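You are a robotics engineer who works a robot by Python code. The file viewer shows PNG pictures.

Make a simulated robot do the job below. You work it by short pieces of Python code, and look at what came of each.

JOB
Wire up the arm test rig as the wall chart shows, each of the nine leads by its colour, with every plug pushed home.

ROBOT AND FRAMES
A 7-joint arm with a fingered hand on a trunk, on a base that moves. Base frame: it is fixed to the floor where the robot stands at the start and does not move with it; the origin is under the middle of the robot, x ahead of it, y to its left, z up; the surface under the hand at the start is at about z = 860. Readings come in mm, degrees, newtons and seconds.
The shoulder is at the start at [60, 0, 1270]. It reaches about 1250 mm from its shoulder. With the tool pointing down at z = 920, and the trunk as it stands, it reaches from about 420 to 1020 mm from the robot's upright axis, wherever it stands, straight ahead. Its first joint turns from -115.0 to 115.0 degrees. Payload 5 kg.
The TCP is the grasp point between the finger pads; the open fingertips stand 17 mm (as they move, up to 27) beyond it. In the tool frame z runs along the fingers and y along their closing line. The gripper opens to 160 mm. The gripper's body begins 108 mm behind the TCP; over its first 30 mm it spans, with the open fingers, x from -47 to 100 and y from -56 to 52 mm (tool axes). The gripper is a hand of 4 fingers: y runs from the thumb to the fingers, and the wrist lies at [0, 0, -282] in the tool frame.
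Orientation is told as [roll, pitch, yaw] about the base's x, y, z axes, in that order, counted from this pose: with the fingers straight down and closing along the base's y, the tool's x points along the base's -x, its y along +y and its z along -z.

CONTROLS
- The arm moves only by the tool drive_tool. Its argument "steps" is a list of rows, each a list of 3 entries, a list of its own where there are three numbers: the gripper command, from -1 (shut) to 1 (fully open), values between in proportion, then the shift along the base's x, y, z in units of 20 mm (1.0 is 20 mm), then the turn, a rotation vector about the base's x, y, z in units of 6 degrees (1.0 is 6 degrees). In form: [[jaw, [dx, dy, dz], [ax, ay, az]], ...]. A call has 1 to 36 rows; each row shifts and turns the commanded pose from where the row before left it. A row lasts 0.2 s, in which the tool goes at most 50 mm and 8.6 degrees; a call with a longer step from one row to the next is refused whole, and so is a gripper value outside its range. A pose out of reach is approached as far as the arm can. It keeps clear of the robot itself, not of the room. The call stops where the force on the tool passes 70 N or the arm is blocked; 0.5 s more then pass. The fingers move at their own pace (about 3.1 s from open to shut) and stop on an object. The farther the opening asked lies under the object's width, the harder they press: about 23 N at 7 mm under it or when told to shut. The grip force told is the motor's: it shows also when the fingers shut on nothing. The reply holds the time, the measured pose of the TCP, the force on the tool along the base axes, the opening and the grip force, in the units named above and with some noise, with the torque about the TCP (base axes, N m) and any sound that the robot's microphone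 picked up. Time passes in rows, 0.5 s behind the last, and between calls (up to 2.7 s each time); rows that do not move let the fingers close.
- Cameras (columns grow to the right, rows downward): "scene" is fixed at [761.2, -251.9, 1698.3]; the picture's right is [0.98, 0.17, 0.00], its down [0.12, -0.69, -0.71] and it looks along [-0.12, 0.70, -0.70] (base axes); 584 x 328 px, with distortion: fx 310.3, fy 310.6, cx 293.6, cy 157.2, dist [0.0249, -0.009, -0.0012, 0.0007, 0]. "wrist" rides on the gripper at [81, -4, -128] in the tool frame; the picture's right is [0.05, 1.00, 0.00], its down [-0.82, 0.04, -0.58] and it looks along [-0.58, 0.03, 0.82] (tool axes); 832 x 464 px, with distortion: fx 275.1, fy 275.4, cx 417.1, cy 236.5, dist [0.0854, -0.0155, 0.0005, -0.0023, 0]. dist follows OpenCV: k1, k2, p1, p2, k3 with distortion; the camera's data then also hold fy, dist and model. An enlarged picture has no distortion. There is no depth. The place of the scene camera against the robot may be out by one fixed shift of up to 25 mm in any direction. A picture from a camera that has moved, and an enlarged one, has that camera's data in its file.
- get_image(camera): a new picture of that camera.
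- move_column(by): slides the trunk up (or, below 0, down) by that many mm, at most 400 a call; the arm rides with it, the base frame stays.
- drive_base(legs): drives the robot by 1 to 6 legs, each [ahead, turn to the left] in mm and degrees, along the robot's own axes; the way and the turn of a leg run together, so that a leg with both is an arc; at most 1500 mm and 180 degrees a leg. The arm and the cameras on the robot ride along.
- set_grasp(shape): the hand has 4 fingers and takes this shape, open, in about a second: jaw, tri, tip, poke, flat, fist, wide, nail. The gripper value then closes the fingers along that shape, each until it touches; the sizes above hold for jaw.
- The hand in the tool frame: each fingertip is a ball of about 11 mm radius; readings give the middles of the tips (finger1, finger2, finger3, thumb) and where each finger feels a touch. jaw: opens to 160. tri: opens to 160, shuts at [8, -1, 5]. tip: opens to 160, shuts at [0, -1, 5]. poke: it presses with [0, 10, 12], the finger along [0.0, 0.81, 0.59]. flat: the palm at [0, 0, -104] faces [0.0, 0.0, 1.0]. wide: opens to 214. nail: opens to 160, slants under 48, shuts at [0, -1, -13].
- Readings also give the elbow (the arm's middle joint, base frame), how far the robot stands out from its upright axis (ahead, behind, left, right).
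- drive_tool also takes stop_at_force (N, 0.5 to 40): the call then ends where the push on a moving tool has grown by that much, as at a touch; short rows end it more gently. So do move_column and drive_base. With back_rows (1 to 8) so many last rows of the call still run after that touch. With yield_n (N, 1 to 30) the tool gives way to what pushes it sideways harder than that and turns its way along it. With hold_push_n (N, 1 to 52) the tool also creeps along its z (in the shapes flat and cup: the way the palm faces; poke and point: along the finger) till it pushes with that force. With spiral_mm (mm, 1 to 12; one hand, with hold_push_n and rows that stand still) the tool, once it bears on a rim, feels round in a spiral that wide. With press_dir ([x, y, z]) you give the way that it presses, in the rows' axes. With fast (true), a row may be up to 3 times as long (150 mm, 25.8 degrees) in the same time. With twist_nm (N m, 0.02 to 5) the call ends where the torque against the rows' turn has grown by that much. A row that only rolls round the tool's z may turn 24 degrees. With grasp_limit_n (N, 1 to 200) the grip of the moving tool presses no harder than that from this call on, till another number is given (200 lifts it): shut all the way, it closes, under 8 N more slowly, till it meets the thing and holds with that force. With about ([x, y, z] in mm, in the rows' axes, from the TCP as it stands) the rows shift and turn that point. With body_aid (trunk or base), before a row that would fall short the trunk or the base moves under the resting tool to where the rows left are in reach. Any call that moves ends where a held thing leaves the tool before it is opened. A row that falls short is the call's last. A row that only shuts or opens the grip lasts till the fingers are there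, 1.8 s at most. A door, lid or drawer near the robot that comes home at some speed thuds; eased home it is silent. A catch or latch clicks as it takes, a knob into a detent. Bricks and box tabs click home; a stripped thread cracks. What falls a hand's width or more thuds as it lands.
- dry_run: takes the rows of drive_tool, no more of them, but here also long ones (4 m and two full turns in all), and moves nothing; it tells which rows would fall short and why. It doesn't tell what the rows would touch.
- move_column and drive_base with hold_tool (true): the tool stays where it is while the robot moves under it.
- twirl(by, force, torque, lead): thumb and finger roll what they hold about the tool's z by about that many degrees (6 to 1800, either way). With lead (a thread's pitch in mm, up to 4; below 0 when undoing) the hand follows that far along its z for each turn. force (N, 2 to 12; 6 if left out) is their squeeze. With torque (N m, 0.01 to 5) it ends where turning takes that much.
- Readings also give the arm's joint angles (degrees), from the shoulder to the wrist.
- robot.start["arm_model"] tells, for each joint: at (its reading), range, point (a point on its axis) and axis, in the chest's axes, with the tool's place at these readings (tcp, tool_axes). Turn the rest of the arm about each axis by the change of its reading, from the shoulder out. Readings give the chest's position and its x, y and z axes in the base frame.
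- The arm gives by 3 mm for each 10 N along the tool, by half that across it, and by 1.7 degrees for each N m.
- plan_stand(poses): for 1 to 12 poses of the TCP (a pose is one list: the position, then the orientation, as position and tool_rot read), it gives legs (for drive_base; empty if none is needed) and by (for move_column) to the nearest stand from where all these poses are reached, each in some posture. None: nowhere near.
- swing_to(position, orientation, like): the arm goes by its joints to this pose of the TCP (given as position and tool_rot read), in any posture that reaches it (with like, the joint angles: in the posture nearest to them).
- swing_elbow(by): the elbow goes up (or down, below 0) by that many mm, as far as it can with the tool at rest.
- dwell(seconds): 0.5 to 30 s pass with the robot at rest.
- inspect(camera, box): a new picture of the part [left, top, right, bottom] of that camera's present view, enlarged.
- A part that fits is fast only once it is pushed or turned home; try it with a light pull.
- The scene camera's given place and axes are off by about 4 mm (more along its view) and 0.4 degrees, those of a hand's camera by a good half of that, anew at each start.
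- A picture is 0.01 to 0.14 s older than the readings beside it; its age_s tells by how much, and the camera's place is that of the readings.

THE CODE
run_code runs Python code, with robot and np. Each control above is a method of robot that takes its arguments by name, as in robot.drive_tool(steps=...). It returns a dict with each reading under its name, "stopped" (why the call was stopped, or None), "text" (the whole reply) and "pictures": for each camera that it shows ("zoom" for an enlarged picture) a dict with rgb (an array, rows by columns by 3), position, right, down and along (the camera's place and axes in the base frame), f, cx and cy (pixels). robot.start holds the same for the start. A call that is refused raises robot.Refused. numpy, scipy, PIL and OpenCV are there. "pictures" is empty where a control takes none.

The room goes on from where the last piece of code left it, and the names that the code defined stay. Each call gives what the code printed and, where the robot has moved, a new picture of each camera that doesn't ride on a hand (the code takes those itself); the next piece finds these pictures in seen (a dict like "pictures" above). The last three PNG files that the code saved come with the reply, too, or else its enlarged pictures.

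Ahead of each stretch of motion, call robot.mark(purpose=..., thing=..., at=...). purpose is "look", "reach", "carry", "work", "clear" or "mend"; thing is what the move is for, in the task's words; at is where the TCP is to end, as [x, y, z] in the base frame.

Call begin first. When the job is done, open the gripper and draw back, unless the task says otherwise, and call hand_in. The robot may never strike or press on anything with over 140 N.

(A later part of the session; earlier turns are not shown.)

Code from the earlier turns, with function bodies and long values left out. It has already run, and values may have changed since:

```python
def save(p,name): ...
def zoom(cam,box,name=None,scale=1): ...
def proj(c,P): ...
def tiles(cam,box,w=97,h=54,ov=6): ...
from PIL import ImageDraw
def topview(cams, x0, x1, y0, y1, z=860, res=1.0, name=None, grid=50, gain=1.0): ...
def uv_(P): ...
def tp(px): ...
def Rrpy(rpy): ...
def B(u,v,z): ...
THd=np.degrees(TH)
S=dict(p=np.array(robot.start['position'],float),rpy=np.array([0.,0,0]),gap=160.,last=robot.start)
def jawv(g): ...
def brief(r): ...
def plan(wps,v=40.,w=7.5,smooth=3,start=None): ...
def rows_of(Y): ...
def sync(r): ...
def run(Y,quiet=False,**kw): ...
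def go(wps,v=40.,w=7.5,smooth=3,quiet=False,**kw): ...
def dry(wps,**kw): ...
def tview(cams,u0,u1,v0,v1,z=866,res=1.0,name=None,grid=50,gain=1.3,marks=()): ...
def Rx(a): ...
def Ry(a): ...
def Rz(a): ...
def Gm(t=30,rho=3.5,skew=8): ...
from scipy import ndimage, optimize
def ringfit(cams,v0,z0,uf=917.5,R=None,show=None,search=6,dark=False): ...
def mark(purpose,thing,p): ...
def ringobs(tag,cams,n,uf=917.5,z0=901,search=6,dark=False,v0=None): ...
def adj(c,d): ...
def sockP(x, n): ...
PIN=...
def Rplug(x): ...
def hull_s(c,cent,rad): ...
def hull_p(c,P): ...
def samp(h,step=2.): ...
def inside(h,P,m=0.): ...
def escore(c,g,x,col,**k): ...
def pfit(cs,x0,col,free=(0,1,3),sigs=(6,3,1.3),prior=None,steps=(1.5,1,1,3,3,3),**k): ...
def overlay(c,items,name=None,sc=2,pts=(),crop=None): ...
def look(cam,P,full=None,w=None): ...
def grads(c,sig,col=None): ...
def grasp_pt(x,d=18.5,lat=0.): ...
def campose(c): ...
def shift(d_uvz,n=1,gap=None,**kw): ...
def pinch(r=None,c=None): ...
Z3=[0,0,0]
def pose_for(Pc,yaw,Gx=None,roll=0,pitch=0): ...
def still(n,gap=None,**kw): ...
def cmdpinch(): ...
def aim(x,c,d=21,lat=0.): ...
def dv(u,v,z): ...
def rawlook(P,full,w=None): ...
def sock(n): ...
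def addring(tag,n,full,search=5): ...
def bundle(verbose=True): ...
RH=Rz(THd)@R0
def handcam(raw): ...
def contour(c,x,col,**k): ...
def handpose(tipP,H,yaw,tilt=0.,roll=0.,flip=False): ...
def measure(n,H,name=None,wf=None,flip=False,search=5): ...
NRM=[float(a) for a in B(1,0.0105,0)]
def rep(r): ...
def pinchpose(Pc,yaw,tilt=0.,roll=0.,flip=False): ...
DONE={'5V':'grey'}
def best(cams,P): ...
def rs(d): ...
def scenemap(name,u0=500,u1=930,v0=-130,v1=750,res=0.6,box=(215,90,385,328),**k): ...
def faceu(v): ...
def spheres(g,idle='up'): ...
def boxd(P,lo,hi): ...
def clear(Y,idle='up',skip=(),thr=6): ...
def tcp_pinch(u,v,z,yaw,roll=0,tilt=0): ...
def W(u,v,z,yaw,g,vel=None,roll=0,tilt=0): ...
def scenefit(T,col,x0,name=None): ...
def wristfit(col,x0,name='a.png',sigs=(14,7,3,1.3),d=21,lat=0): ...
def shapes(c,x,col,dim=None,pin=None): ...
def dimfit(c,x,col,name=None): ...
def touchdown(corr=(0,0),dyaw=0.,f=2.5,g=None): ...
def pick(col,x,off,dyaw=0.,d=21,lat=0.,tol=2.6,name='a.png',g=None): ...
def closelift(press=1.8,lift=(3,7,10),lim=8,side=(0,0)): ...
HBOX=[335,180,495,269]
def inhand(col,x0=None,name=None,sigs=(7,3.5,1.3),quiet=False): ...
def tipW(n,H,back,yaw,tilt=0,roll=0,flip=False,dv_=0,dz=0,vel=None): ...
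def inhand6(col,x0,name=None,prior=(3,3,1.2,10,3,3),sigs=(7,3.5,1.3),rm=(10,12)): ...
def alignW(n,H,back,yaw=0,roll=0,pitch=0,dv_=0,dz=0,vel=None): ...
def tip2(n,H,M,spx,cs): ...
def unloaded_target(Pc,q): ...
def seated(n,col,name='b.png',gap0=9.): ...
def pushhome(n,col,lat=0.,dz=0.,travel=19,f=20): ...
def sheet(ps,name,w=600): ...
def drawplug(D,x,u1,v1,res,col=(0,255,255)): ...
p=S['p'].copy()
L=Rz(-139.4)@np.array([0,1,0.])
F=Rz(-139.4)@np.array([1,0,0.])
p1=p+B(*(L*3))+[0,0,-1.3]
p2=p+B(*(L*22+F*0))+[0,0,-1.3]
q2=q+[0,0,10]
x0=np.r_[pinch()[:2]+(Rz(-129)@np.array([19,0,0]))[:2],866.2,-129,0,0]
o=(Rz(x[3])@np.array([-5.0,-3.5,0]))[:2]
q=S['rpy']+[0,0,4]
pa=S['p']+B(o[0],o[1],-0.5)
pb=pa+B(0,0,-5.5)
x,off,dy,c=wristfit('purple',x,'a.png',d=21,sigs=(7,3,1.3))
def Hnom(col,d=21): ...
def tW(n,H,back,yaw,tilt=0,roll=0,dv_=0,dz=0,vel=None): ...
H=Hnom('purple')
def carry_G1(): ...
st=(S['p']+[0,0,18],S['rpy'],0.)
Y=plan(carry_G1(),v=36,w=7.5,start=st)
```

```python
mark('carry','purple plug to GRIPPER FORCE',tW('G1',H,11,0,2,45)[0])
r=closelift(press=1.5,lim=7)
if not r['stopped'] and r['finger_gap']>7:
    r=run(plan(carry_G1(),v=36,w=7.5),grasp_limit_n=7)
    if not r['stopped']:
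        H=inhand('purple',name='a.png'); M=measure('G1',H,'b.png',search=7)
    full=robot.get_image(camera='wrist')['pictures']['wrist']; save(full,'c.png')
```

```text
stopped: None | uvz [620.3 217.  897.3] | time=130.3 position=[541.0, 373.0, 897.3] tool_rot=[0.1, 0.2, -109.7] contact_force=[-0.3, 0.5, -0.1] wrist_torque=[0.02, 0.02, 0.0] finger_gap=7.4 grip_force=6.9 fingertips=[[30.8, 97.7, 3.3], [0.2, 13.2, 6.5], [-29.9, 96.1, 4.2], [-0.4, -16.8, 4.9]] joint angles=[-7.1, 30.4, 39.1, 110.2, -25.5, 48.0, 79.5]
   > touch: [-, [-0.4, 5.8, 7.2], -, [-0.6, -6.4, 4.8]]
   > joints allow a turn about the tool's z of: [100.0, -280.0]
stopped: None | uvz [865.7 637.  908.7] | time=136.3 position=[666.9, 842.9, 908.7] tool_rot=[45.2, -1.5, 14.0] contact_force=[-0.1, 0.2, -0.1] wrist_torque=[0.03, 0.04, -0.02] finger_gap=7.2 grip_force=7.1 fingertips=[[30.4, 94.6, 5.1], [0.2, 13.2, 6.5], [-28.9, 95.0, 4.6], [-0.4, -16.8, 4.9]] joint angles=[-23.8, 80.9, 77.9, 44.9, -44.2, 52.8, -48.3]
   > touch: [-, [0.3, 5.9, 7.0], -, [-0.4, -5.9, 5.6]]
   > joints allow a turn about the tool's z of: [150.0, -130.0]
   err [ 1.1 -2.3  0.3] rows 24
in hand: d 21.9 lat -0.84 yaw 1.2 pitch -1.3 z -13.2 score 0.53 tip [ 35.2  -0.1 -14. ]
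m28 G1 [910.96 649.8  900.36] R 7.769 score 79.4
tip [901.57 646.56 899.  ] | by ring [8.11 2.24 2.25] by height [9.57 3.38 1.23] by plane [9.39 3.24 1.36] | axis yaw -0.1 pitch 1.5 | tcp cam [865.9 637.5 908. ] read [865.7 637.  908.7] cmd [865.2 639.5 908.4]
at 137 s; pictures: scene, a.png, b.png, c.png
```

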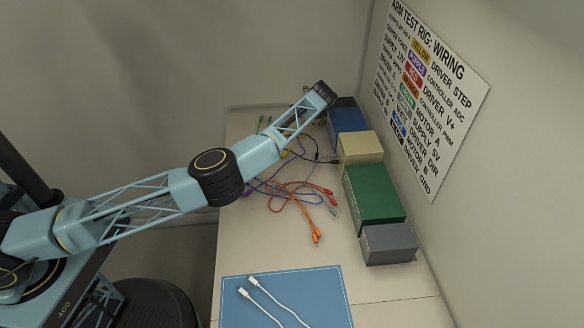

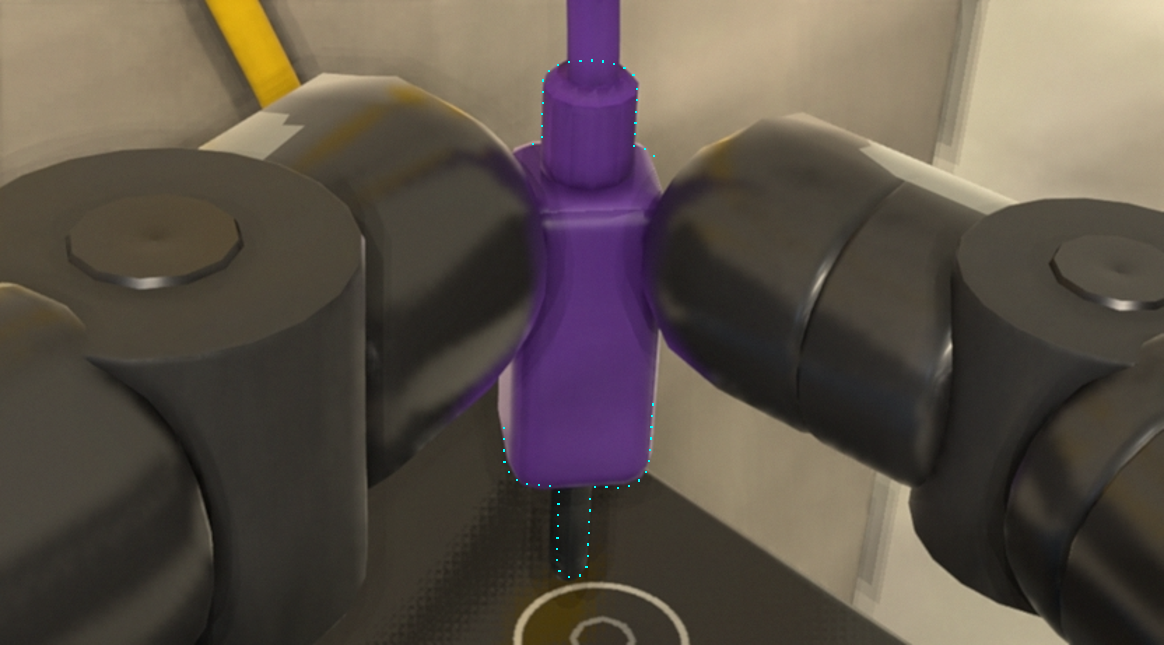

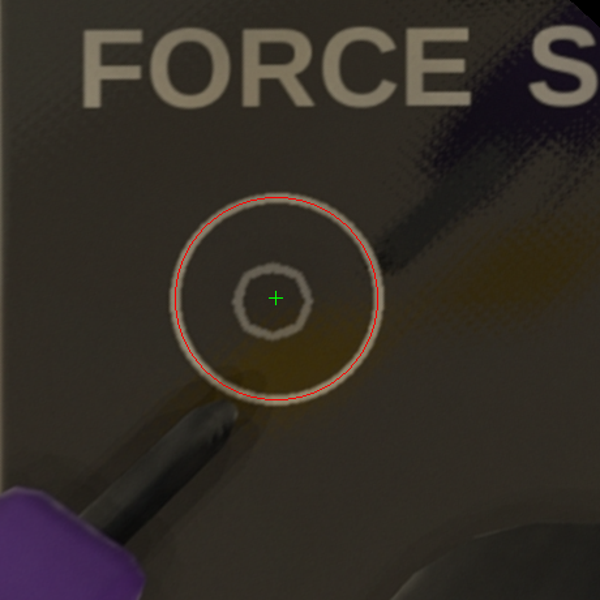

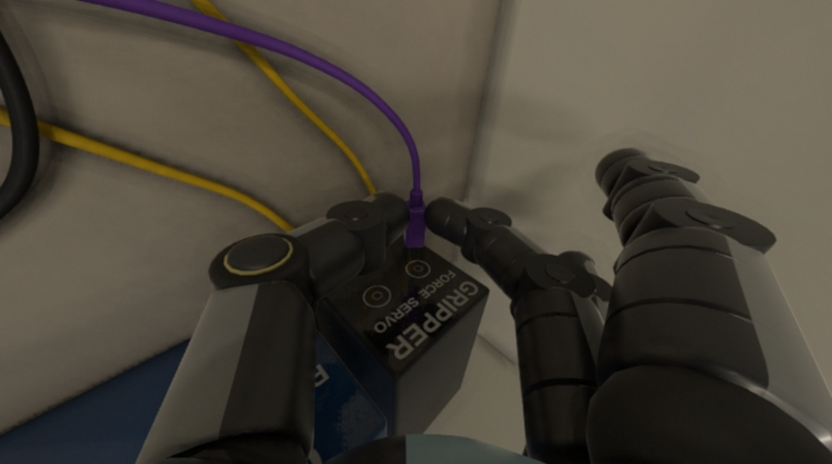

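```python
def mix(M,w=0.3): return M['ring']*w+M['plane']*(1-w)
def quick(H):
    """re-fit the held plug from the last fit"""
    raw=zoom('wrist',HBOX); h=handcam(raw); h['mask']=[]; col=H['col']; ft=S['last']['fingertips']
    for P,rr in ((ft[1],12.6),(ft[3],15.0)):
        q,Z=proj(h,RH@np.array([0,P[1],P[2]+.5])); h['mask'].append((q,rr*h['f']/Z))
    def full(y):
        R=Rz(y[2])@Ry(-y[3]); return np.r_[np.array([0,y[1],y[4]+6])+R@np.array([y[0],0,-6.]),y[2],y[3],0]
    yy=H['y'].copy()
    for sg in (3.5,1.3):
        g=grads(h,sg)
        o=optimize.minimize(lambda t:-escore(h,g,full(t),col)+0.004*((t[3]/2.5)**2+((t[4]+12.9)/0.8)**2),yy,method='Nelder-Mead',options=dict(xatol=.03,fatol=2e-4,initial_simplex=yy+np.vstack([np.zeros(5),np.diag([1.2,1,3,3,1])*sg/6]))); yy=o.x
    x=full(yy); tip=x[:3]+Rplug(x)@np.array([PIN[col][0],0,0]); print('in hand: d %.1f lat %.2f yaw %.1f pitch %.1f z %.1f score %.2f'%(*yy,-o.fun),'tip',tip.round(1))
    return dict(y=yy,x=x,col=col,raw=raw,tip=tip,h=h)
e=mix(M)
r=shift([e[0]-2.8,e[1],e[2]],n=2)
H=quick(H); M=measure('G1',H,'b.png',search=4); e=mix(M)
if np.hypot(e[1],e[2])<2.0 and 1<e[0]<5:
    mark('work','purple plug into GRIPPER FORCE',S['p']+B(e[0]+13.4,e[1],e[2]))
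    q=S['rpy']; pa=S['p']+B(0.5,e[1],e[2]); pb=pa+B(e[0]-0.5+6,0.0105*8,0); u0=uv_(r['position'])[0]+e[0]
    r=run(plan([(pa,q,0,2),(pb,q,0,2.2)],smooth=1),stop_at_force=4,grasp_limit_n=12)
    print('depth %.1f'%(uv_(r['position'])[0]-u0),'force',uv_(r['contact_force']).round(1))
c=look('wrist',sock('G1')+[-10,0,0],w=160); overlay(c,[],'a.png',1.2)
```

```text
stopped: None | uvz [869.9 641.1 910.4] | time=137.4 position=[669.9, 847.9, 910.4] tool_rot=[45.2, -1.5, 14.0] contact_force=[0.7, 0.9, -0.7] wrist_torque=[0.02, 0.0, -0.01] finger_gap=7.2 grip_force=6.8 fingertips=[[30.4, 94.6, 5.1], [0.2, 13.2, 6.5], [-28.9, 95.0, 4.6], [-0.4, -16.8, 4.9]] joint angles=[-25.1, 81.2, 78.1, 42.1, -43.9, 54.1, -49.4]
   > touch: [-, [-0.1, 6.7, 7.4], -, [0.3, -5.9, 5.6]]
   > joints allow a turn about the tool's z of: [110.0, -120.0]
   err [-1.1 -1.7  0.4] rows 2
in hand: d 21.9 lat -0.85 yaw 1.2 pitch -1.3 z -13.1 score 0.53 tip [ 35.1  -0.1 -13.9]
m28 G1 [910.96 649.15 901.2 ] R 7.717 score 71.5
tip [907.59 650.16 901.47] | by ring [ 2.95 -1.33  0.03] by height [ 4.66  0.02 -1.24] by plane [ 3.37 -1.   -0.28] | axis yaw 0.0 pitch 1.5 | tcp cam [872.  641.1 910.4] read [869.9 641.1 910.4] cmd [871.4 642.4 910. ]
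stopped: None | uvz [877.3 641.7 909.6] | time=138.7 position=[676.9, 850.5, 909.6] tool_rot=[45.2, -1.5, 14.1] contact_force=[-2.2, -1.4, 1.2] wrist_torque=[-0.03, 0.01, 0.02] finger_gap=6.6 grip_force=12.1 fingertips=[[29.4, 94.3, 4.1], [0.8, 13.1, 6.3], [-28.9, 95.0, 4.6], [-0.4, -16.8, 4.9]] joint angles=[-26.3, 81.8, 78.3, 39.1, -43.5, 55.4, -50.9]
   > touch: [-, [0.3, 5.5, 7.4], -, [-0.2, -5.8, 6.5]]
   > joints allow a turn about the tool's z of: [70.0, -120.0]
   err [-3.3 -0.6 -0.2] rows 5
depth 4.2 force [-2.5 -0.8  1.2]
at 139 s; pictures: scene, b.png, a.png
```

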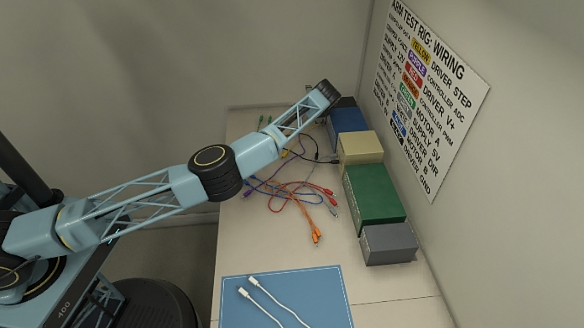

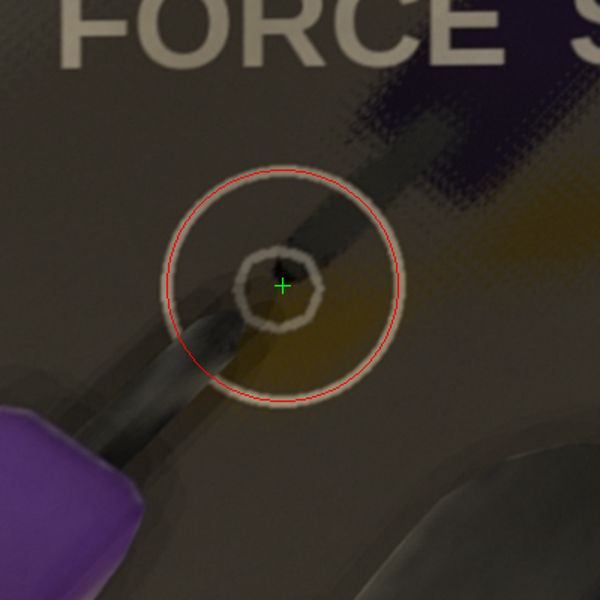

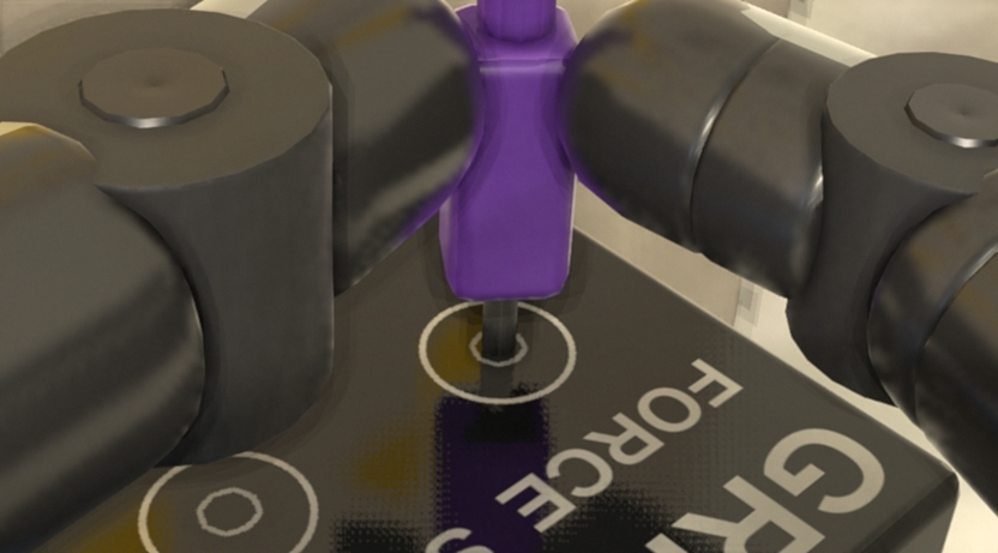

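```python
print(robot.dry_run(steps=[[-1,dv(8,0,0),Z3]]*2)['text'][:200])
ax=Rrpy(S['rpy'])@np.array([0,1,0.])
rows=[[-1,dv(1.0,0,0),[float(a) for a in -ax*0.5/6]]]*4+[[-1,Z3,Z3]]*2
r=robot.drive_tool(steps=rows,hold_push_n=15,press_dir=NRM,grasp_limit_n=20); rep(r)
print('depth %.1f'%(uv_(r['position'])[0]-u0))
c=look('wrist',sock('G1')+[-10,0,0],w=160); overlay(c,[],'a.png',1.2)
```

```text
would fall short: row 1, 2 (row 1: the arm would meet the robot's body; short by 4.0 mm and 0.0 degrees; the last pose is in reach with the trunk moved by 50.0 mm; with body_aid the robot looks for a 
stopped: None | uvz [888.4 640.5 909.9] | time=140.4 position=[687.9, 852.2, 909.9] tool_rot=[45.1, -2.6, 13.0] contact_force=[-7.3, -4.0, 2.0] wrist_torque=[0.01, 0.05, 0.04] finger_gap=6.5 grip_force=19.9 fingertips=[[29.4, 94.3, 4.1], [0.8, 13.1, 6.3], [-28.9, 95.0, 4.6], [-0.4, -16.8, 4.9]] joint angles=[-26.9, 81.6, 77.5, 38.0, -43.8, 54.6, -50.7]
   > mean force: [-7.69, -3.57, 1.19]
   > touch: [-, [-0.3, 5.9, 7.6], -, [0.5, -6.6, 6.6]]
   > joints allow a turn about the tool's z of: [30.0, -120.0]
   > heard: snap
   force uvz [-8.4 -1.4  1.2] now [-8.1 -1.9  2. ]
depth 15.3
at 140 s; pictures: scene, a.png
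```

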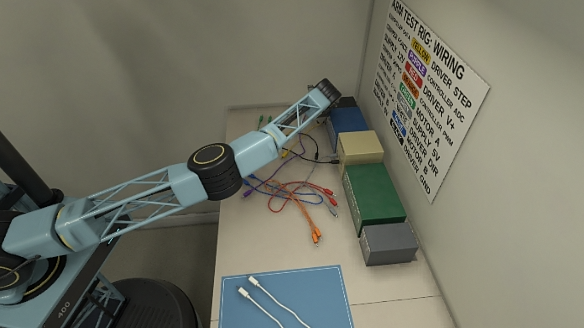

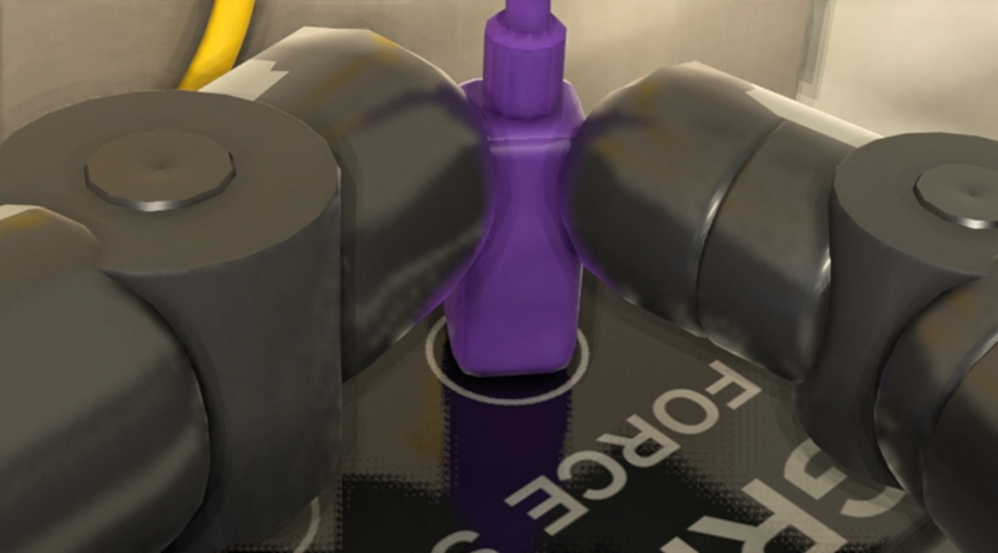

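```python
DONE['G1']='purple'
uh=uv_(S['last']['position'])[0]
mark('work','purple plug, light pull to check',S['p']+B(-3,0,0))
r=robot.drive_tool(steps=[[-1,dv(-0.7,0,0),Z3]]*10,stop_at_force=10,grasp_limit_n=16); rep(r); print('moved %.1f'%(uv_(r['position'])[0]-uh))
c=look('wrist',sock('G1')+[-10,0,0],w=160); overlay(c,[],'a.png',1.2)
T=scenemap('b.png',res=0.7)
```

```text
stopped: None | uvz [886.1 641.  909.6] | time=142.7 position=[685.6, 852.1, 909.6] tool_rot=[45.2, -2.8, 12.9] contact_force=[4.9, 4.1, 0.9] wrist_torque=[0.04, -0.02, -0.01] finger_gap=6.2 grip_force=16.2 fingertips=[[29.4, 94.3, 4.1], [0.8, 13.1, 6.3], [-28.9, 95.0, 4.6], [-0.6, -14.9, 4.3]] joint angles=[-26.0, 81.3, 77.2, 39.8, -43.8, 53.4, -50.0]
   > touch: [-, [0.1, 6.1, 7.4], -, [-0.3, -6.9, 6.5]]
   > joints allow a turn about the tool's z of: [90.0, -120.0]
   force uvz [5.8 2.7 0.9] now [5.8 2.7 0.9]
moved -2.2
at 143 s; pictures: scene, a.png, b.png
```

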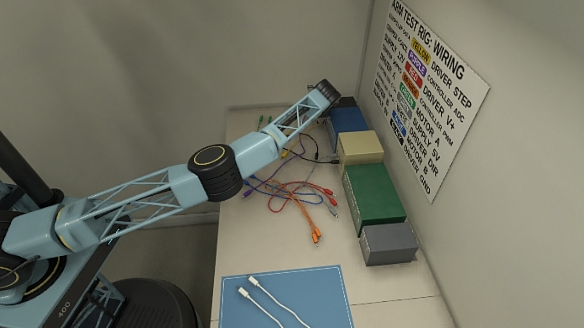

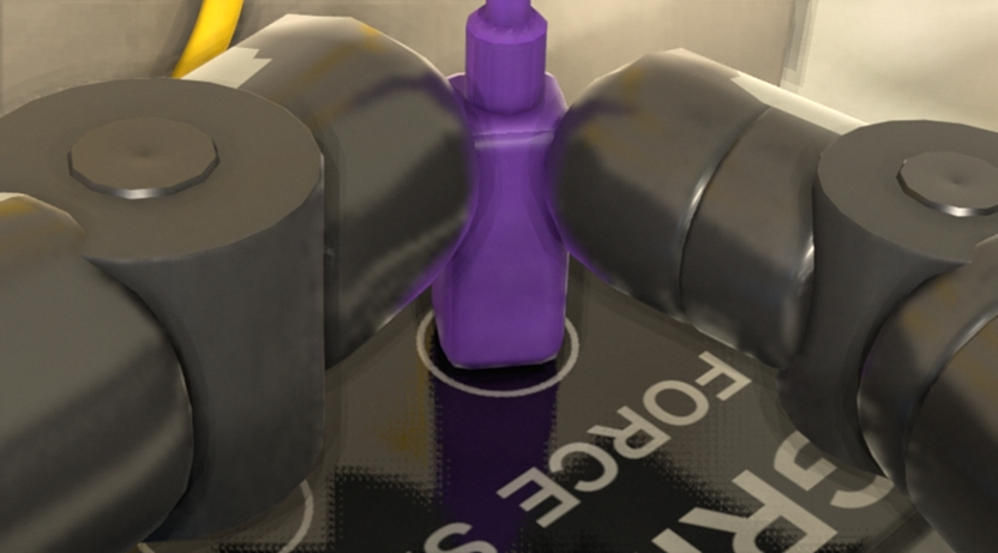

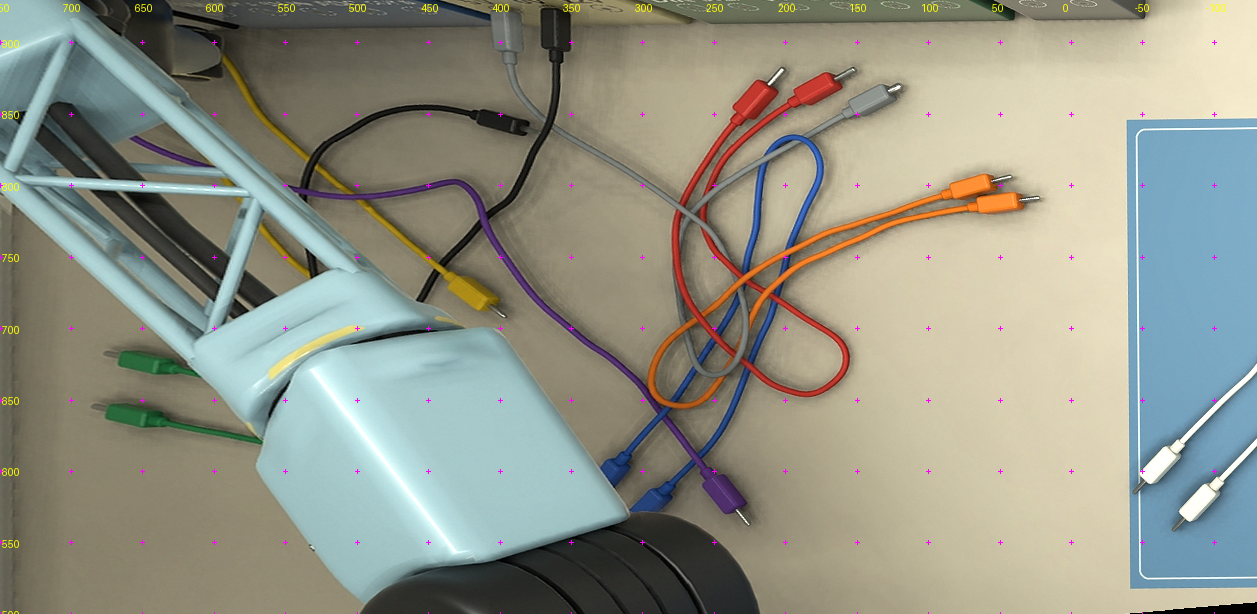

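```python
PIN['orange']=(13.4,1.35)
XO1=scenefit(T,'orange',[801,57,-76]); XO2=scenefit(T,'orange',[789,38,-84])
I=tview(T,730,850,-10,150,866,0.16,None,grid=20,gain=1.1); D=ImageDraw.Draw(I)
for x_ in (XO1,XO2): drawplug(D,x_,850,150,0.16)
I.save('a.png')
def release_wps(g=16,up=30,back=14):
    p0=S['p'].copy(); q0=S['rpy'].copy(); zt=Rrpy(q0)@np.array([0,0,1.])
    return [(p0,q0,g),(p0-zt*10+B(-2,0,0),q0,g,8),(p0-zt*up+B(-back,0,0),q0,g,20)]
S['gap']=6.
wr=release_wps(); Y=plan(wr,smooth=2); clear(Y,'both',thr=8,skip=('G1',))
g=grasp_pt(XO2,13.6); print(g)
wps=[W(800,500,975,-15,10,roll=22),W(730,220,975,-85,6),W(g[0]-18,g[1]+8,935,-135,6),W(g[0],g[1],897,-135,6,20)]
Y2=plan(wps,v=42,w=8.2,start=wr[-1][:3]); clear(Y2,'up',thr=10); print(robot.dry_run(steps=rows_of(np.vstack([Y,Y2[1:]])))['text']); print(S['last']['elbow'])
```

```text
scene fit orange [803.5  56.  -73.1] 0.7
scene fit orange [790.4  35.4 -80.7] 0.56
clear: {} of 6
[788.24377636  48.81326307]
clear: {'motor': (9.8, 'idle', 23)} of 24
every row is in reach
fingertips at the last pose, as now bent (base frame): [[842.0, 233.0, 897.0], [756.0, 248.0, 895.0], [813.0, 181.0, 896.0], [732.0, 262.0, 897.0]]
[485.9, 254.3, 1108.7]
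at 143 s; pictures: scene, a.png
```

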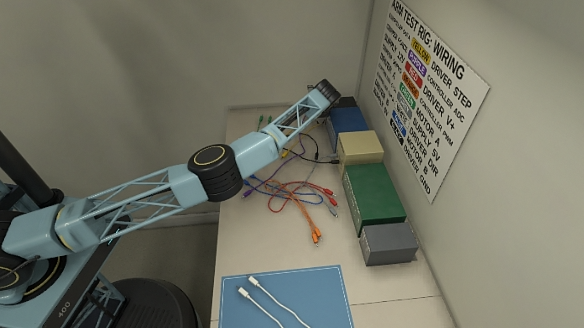

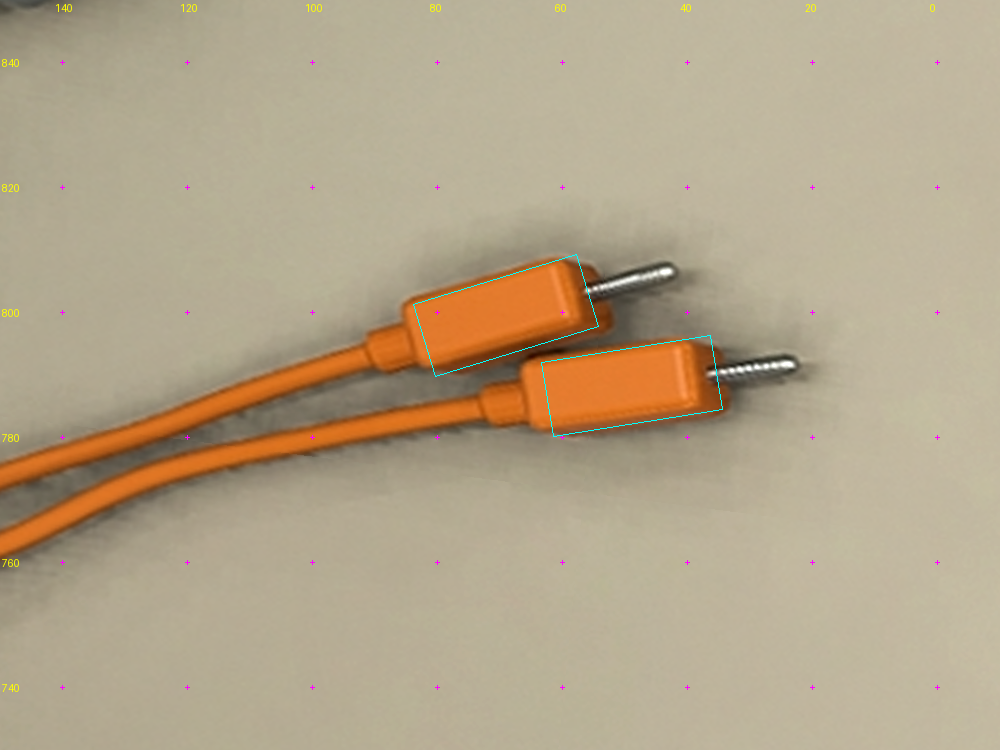

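```python
mark('clear','purple plug in GRIPPER FORCE',wr[-1][0]); r=go(wr,smooth=2)
if not r['stopped']:
    sync(r); c=look('wrist',sock('G1')+[-12,0,0],w=160); overlay(c,[],'b.png',1.0)
    wps=[W(800,500,975,-15,10,roll=22),W(730,220,975,-85,4),W(g[0]-18,g[1]+8,935,-131,4),W(g[0]-0.5,g[1],899,-131,4,20)]
    Y=plan(wps,v=42,w=8.2)
    if not clear(Y,'up',thr=4):
        mark('reach','orange plug',wps[-1][0]); r=run(Y)
        x,off,dy,c=wristfit('orange',XO2,'a.png',d=13.6,sigs=(7,3,1.3))
```

```text
stopped: None | uvz [866.4 620.6 931.9] | time=145.1 position=[671.9, 827.2, 931.9] tool_rot=[45.2, -3.0, 12.8] contact_force=[0.4, -0.3, -0.5] wrist_torque=[-0.02, -0.01, 0.03] finger_gap=16.9 grip_force=0.0 fingertips=[[29.7, 122.2, -11.4], [0.4, 18.6, 6.0], [-30.3, 122.3, -13.4], [0.3, -20.6, 4.7]] joint angles=[-21.0, 78.0, 76.3, 49.9, -43.7, 50.2, -45.9]
   > joints allow a turn about the tool's z of: [180.0, -130.0]
   err [-3.9 -0.2  1.2] rows 5
clear: {} of 24
stopped: None | uvz [790.1  47.7 903. ] | time=150.1 position=[749.5, 254.5, 903.0] tool_rot=[-0.3, 0.2, -115.7] contact_force=[-0.4, 0.2, 1.9] wrist_torque=[0.04, 0.02, 0.0] finger_gap=4.1 grip_force=0.1 fingertips=[[30.3, 124.9, -14.8], [0.4, 13.3, 5.9], [-29.5, 124.2, -13.9], [0.2, -14.4, 3.7]] joint angles=[3.6, 41.7, 36.0, 88.5, -26.8, 58.6, 65.3]
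   > joints allow a turn about the tool's z of: [130.0, -260.0]
   err [ 2.6 -0.4 -0.9] rows 23
wrist fit orange [793.6  40.9 -81.7] score 0.51 off [1.51 4.9 ] dyaw 49.4 pinch [790.1  49.5 897.9]
at 150 s; pictures: scene, b.png, a.png
```

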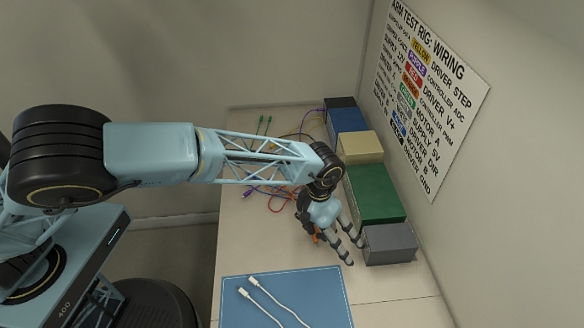

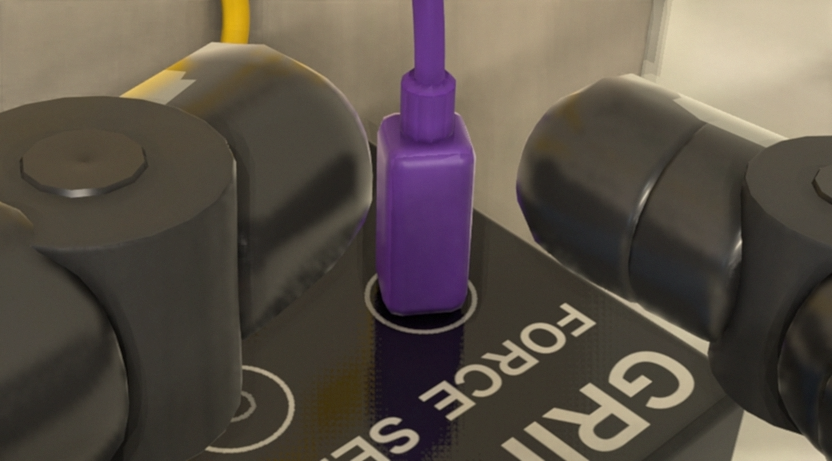

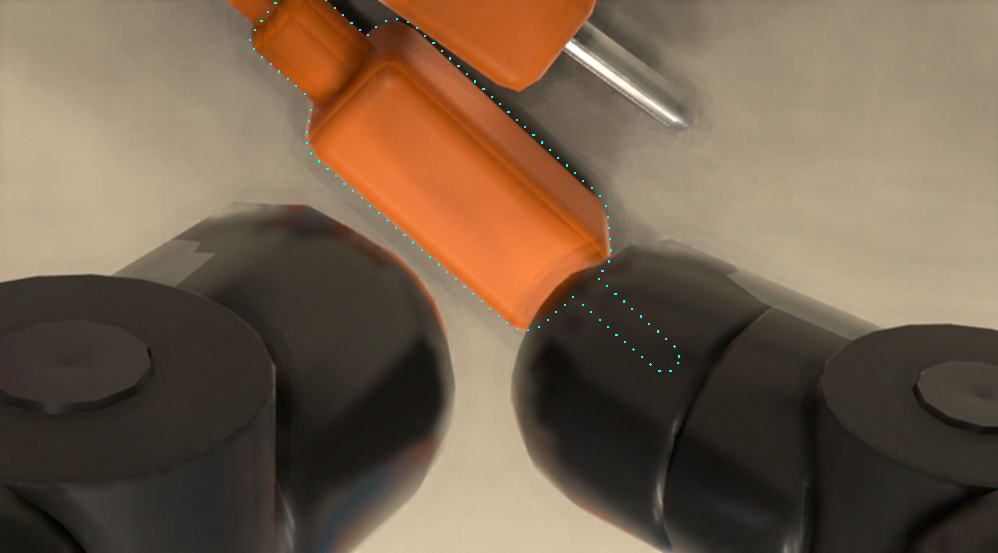

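```python
x4,s4=pfit(c,x,'orange',free=(0,1,2,3),sigs=(3,1.3)); print(x4.round(1),round(s4,2))
o=(grasp_pt(x4,13.6)+grasp_pt(x,13.6))/2-pinch(c=c)[:2]; print(o)
o[0]=min(o[0],1.5)
z=pinch()[2]; q=S['rpy']+[0,0,-3]; pa=S['p']+B(o[0],o[1],886.5-z); pb=pa+B(0,0,-8.5)
mark('reach','orange plug',pb)
r=run(plan([(pa,q,4,5),(pb,q,4,1.4)],smooth=1),stop_at_force=1.8); print('pinch',pinch().round(1))
c=look('wrist',np.r_[pinch()[:2],870],w=200); overlay(c,[],'a.png',1.0)
```

```text
[792.5  40.  862.8 -81.7   0.    0. ] 0.56
[0.98602185 4.45042277]
stopped: stopped in row 5: the force on the tool changed by as much as was asked; the commanded pose now lies on the row's line, as far along as the tool got | uvz [789.5  51.1 891. ] | time=151.7 position=[748.0, 257.6, 891.0] tool_rot=[-0.2, 0.2, -118.9] contact_force=[0.9, -0.9, 0.4] wrist_torque=[-0.02, -0.01, 0.03] finger_gap=4.0 grip_force=0.1 fingertips=[[30.3, 124.9, -14.8], [-0.3, 11.9, 6.4], [-29.5, 124.2, -13.9], [0.2, -14.4, 3.7]] joint angles=[3.0, 42.5, 35.5, 88.9, -27.3, 57.4, 69.1]
   > touch: [-, [-3.8, 10.1, 18.3], -, -]
   > joints allow a turn about the tool's z of: [120.0, -260.0]
   > stopped in row 5: the force on the tool changed by as much as was asked; the commanded pose now lies on the row's line, as far along as the tool got
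   err [0. 0. 0.] rows 9
pinch [789.5  51.1 886.1]
at 152 s; pictures: scene, a.png
```

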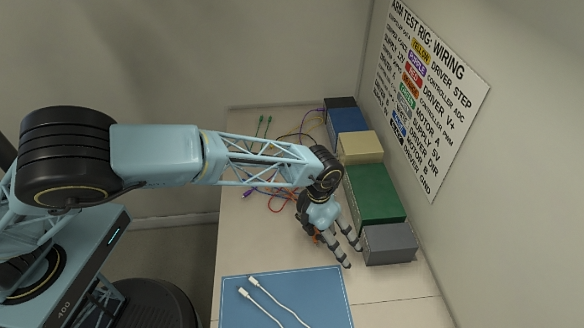

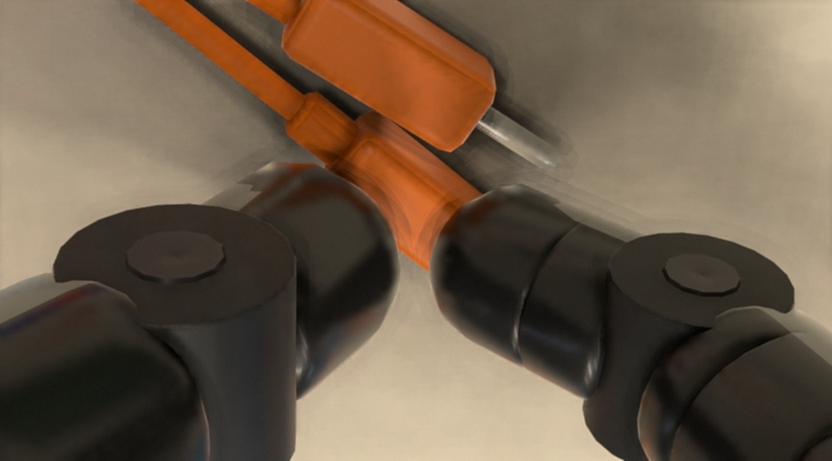

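```python
q=S['rpy']+[0,0,-6.5]; p=S['p'].copy()
pa=p+B(1,0,1.5); pb=p+B(7.3,1.0,1.5); pc=pb+B(0,0,-7)
Y=plan([(pa,S['rpy']+[0,0,-1.5],4,2),(pb,q,4,3.5)],smooth=1); clear(Y,'up',thr=8)
mark('reach','orange plug',pc)
r=run(Y,quiet=True); r=run(plan([(pc,q,4,1.4)],smooth=1),stop_at_force=1.8); print('pinch',pinch().round(1))
c=look('wrist',np.r_[pinch()[:2],870],w=200); overlay(c,[],'a.png',1.0)
```

```text
clear: {'motor': (7.7, 'idle', 0)} of 4
stopped: stopped in row 2: the force on the tool changed by as much as was asked; the commanded pose now lies on the row's line, as far along as the tool got | uvz [796.9  52.5 890.8] | time=153.7 position=[754.8, 260.9, 890.8] tool_rot=[-0.2, 0.2, -125.1] contact_force=[0.5, 0.0, 1.4] wrist_torque=[-0.02, 0.0, -0.02] finger_gap=3.0 grip_force=0.1 fingertips=[[30.3, 124.9, -14.8], [-0.4, 12.0, 6.7], [-29.5, 124.2, -13.9], [-0.2, -13.5, 4.6]] joint angles=[1.6, 42.8, 33.7, 87.4, -26.0, 57.8, 74.1]
   > touch: [-, -, -, [-4.1, -16.9, 18.2]]
   > joints allow a turn about the tool's z of: [120.0, -270.0]
   > stopped in row 2: the force on the tool changed by as much as was asked; the commanded pose now lies on the row's line, as far along as the tool got
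   err [0. 0. 0.] rows 5
pinch [796.9  52.5 885.9]
at 154 s; pictures: scene, a.png
```

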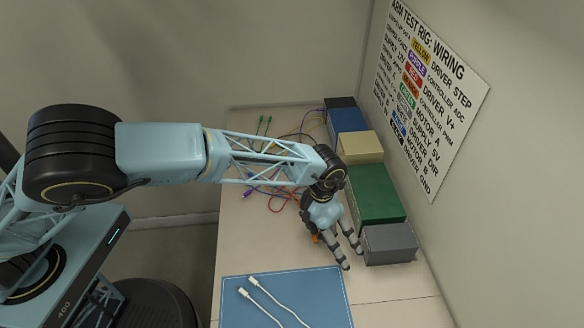

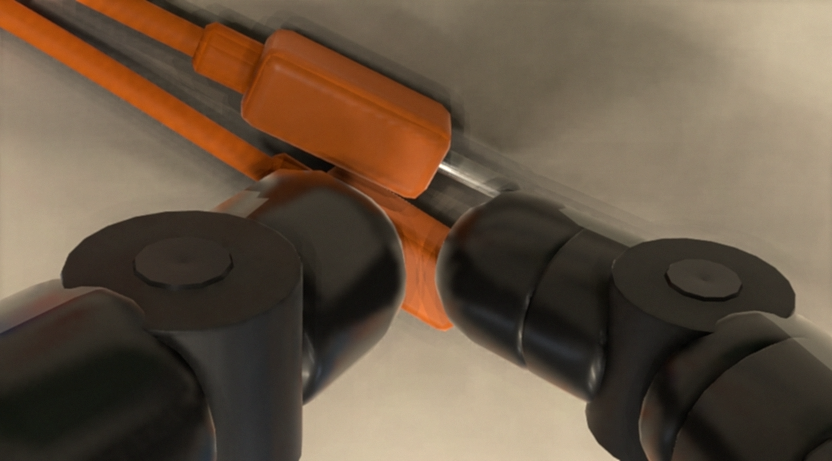

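```python
q=S['rpy'].copy(); p=S['p'].copy()
pa=p+B(-0.3,2.0,0.3); pb=pa+B(0,0,-3.0); pc=pb+B(-8,0,0); pd=pb+B(-46,5,0)
mark('work','orange plug, slide it clear of its twin and the boxes',pd)
Y=np.vstack([np.r_[p,q,4],np.r_[pa,q,9],np.r_[pa,q,9],np.r_[(pa+pb)/2,q,9]]); 
Y=np.vstack([Y,plan([(pc,q,9,3.5),(pd,q+[0,0,-5],9,6)],smooth=1,start=(pb,q,9))])
r=run(Y)
c=look('wrist',np.r_[pinch()[:2],870],w=260); overlay(c,[],'a.png',1.0)
T=scenemap('b.png',680,900,-60,220,0.3,box=(285,200,380,290))
```

```text
stopped: None | uvz [750.5  57.9 887.9] | time=156.8 position=[708.6, 253.9, 887.9] tool_rot=[0.1, 0.3, -130.0] contact_force=[0.1, -0.3, 0.1] wrist_torque=[0.04, -0.01, -0.02] finger_gap=8.6 grip_force=0.1 fingertips=[[30.3, 124.9, -14.8], [-0.7, 14.5, 7.3], [-29.5, 124.2, -13.9], [0.2, -16.9, 4.2]] joint angles=[1.6, 37.8, 32.4, 96.1, -24.1, 52.9, 80.1]
   > joints allow a turn about the tool's z of: [110.0, -280.0]
   err [ 0.3 -1.5 -0.2] rows 13
at 157 s; pictures: scene, a.png, b.png
```

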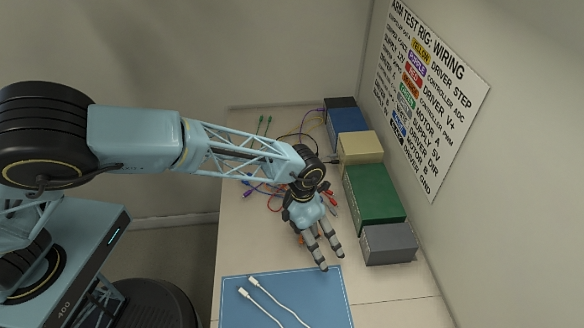

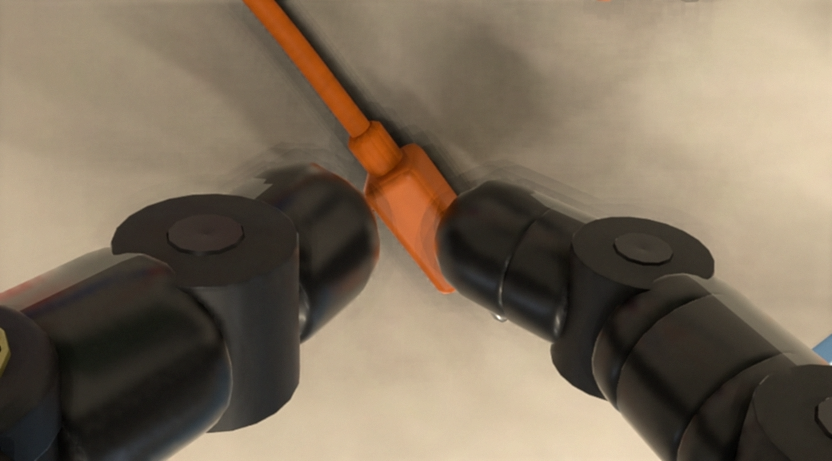

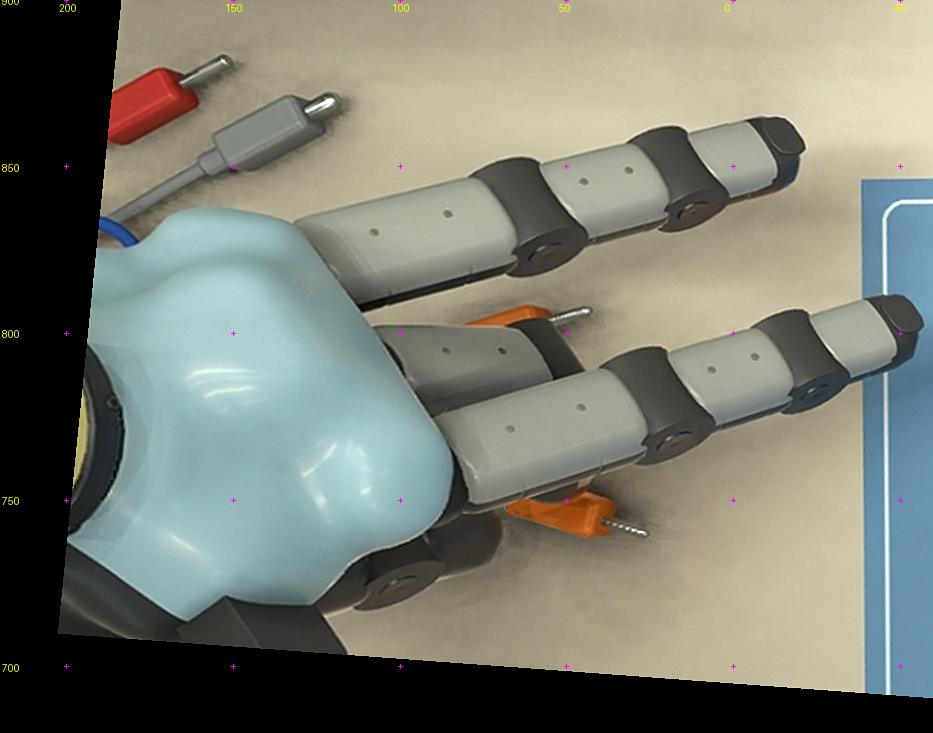

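```python
x,off,dy,c=wristfit('orange',np.r_[746,43,866.2,-108,0,0],'b.png',sigs=(7,3,1.3))
x[2]=866.2
q=S['rpy']+[0,0,dy]; p=S['p'].copy(); pa=p+B(off[0],off[1],0)
Y=plan([(p+B(off[0]*.3,off[1]*.3,0.5),S['rpy']+[0,0,dy*.25],20),(pa,q,19)],w=8.2,smooth=1)
if not clear(Y,'both',thr=1.5).keys()-{'bench'} and abs(dy-37)<10:
    mark('reach','orange plug',pa+B(0,0,-8)); r=run(Y)
    x,off,dy,c=wristfit('orange',x,'a.png',sigs=(7,3,1.3))
```

```text
wrist fit orange [ 748.    42.9 -107.5] score 0.52 off [2.6  1.59] dyaw 37.9 pinch [751.7  61.4 884.5]
clear: {} of 6
stopped: None | uvz [753.8  61.3 889.5] | time=158.5 position=[710.9, 258.0, 889.5] tool_rot=[0.1, 0.2, -92.3] contact_force=[-0.5, -0.2, 0.6] wrist_torque=[-0.05, -0.03, 0.01] finger_gap=18.4 grip_force=0.0 fingertips=[[30.3, 124.9, -14.8], [0.2, 20.5, 6.8], [-29.5, 124.2, -13.9], [0.2, -23.0, 3.8]] joint angles=[6.7, 40.9, 41.0, 95.3, -31.1, 55.7, 47.6]
   > joints allow a turn about the tool's z of: [150.0, -240.0]
   err [0.5 0.3 1.4] rows 5
wrist fit orange [ 746.3   40.8 -104.6] score 0.6 off [-0.38 -1.06] dyaw 3.1 pinch [752.   62.2 883. ]
at 158 s; pictures: scene, b.png, a.png
```

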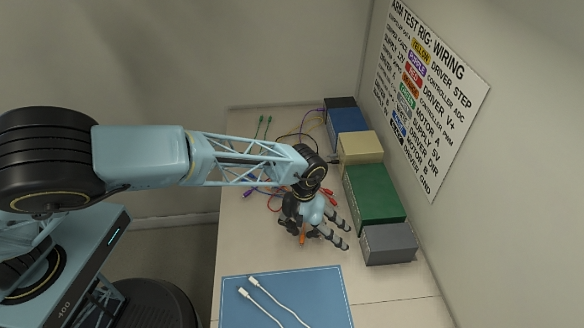

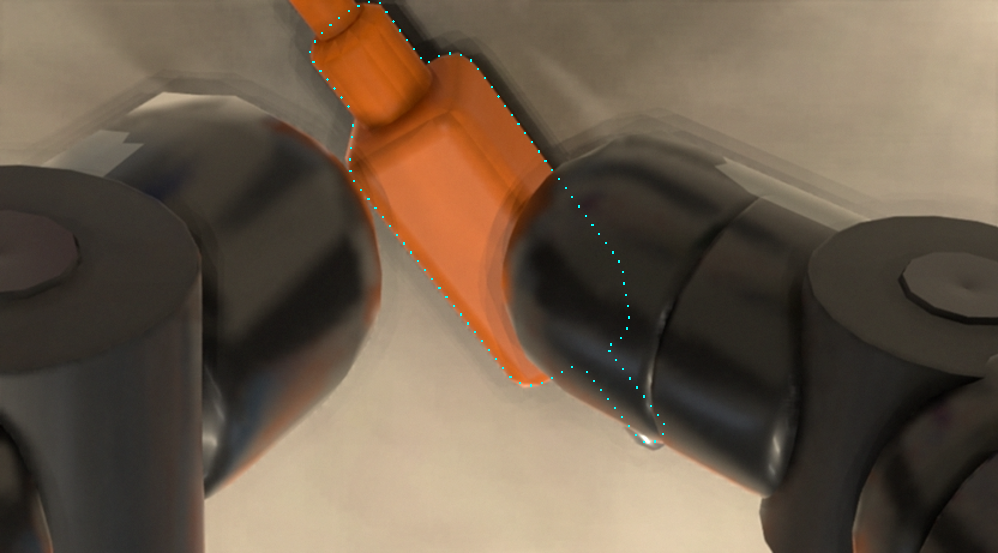

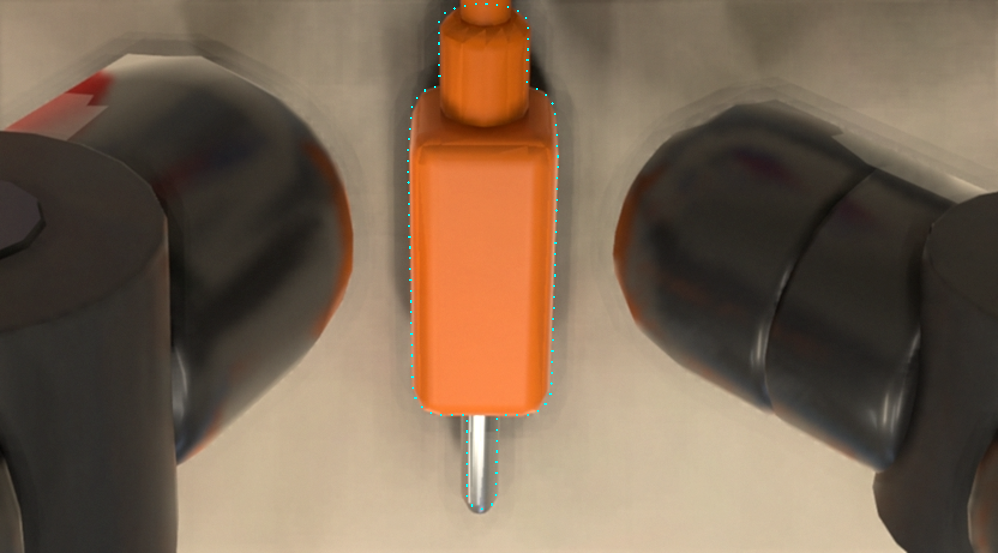

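```python
PIN['orange']=(14.2,1.35)
r=touchdown(off,dy*0.8); x,off,dy,c=wristfit('orange',x,'a.png',sigs=(5,2.5,1.3)); print((Rz(-x[3])[:2,:2]@off).round(1))
H=Hnom('orange')
def carryw():
    c0=cmdpinch()
    return [W(c0[0]-4,c0[1]+14,928,-100,0,25),W(740,200,955,-72,0),W(765,440,955,-32,0,roll=20),tW('G2',H,48,-3,2,45,-10,26),tW('G2',H,10,0,2,45,vel=14)]
def precheck(wps,n,extra=28):
    st=(S['p']+[0,0,18],S['rpy'],0.)
    Y=plan(wps,v=36,w=7.5,start=st); bad=clear(Y[3:],'down',thr=8)
    rows=[[-1,[0,0,0.9],Z3]]+rows_of(Y)+[[-1,dv(extra,0,0),Z3]]
    print(len(rows),robot.dry_run(steps=rows)['text'].split('\nfingertips')[0]); return bad
precheck(carryw(),'G2')
```

```text
stopped: stopped in row 4: the force on the tool changed by as much as was asked; the commanded pose now lies on the row's line, as far along as the tool got | uvz [753.   60.3 878.7] | time=159.9 position=[710.4, 256.9, 878.7] tool_rot=[0.0, 0.3, -89.9] contact_force=[-0.2, 0.0, 0.6] wrist_torque=[-0.02, 0.0, -0.01] finger_gap=19.3 grip_force=0.1 fingertips=[[30.3, 124.9, -14.8], [0.2, 20.5, 6.8], [-29.5, 124.2, -13.9], [0.3, -22.2, 4.4]] joint angles=[6.8, 41.6, 41.0, 95.6, -31.9, 55.0, 45.6]
   > touch: [-, -, -, [-4.5, -25.5, 19.3]]
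   > joints allow a turn about the tool's z of: [150.0, -240.0]
   > stopped in row 4: the force on the tool changed by as much as was asked; the commanded pose now lies on the row's line, as far along as the tool got
   err [0. 0. 0.] rows 4
wrist fit orange [ 748.6   39.6 -104.5] score 0.58 off [-0.4  -0.19] dyaw 0.7 pinch [754.2  60.1 874.6]
[ 0.3 -0.3]
clear: {} of 21
25 every row is in reach
at 160 s; pictures: scene, a.png
```

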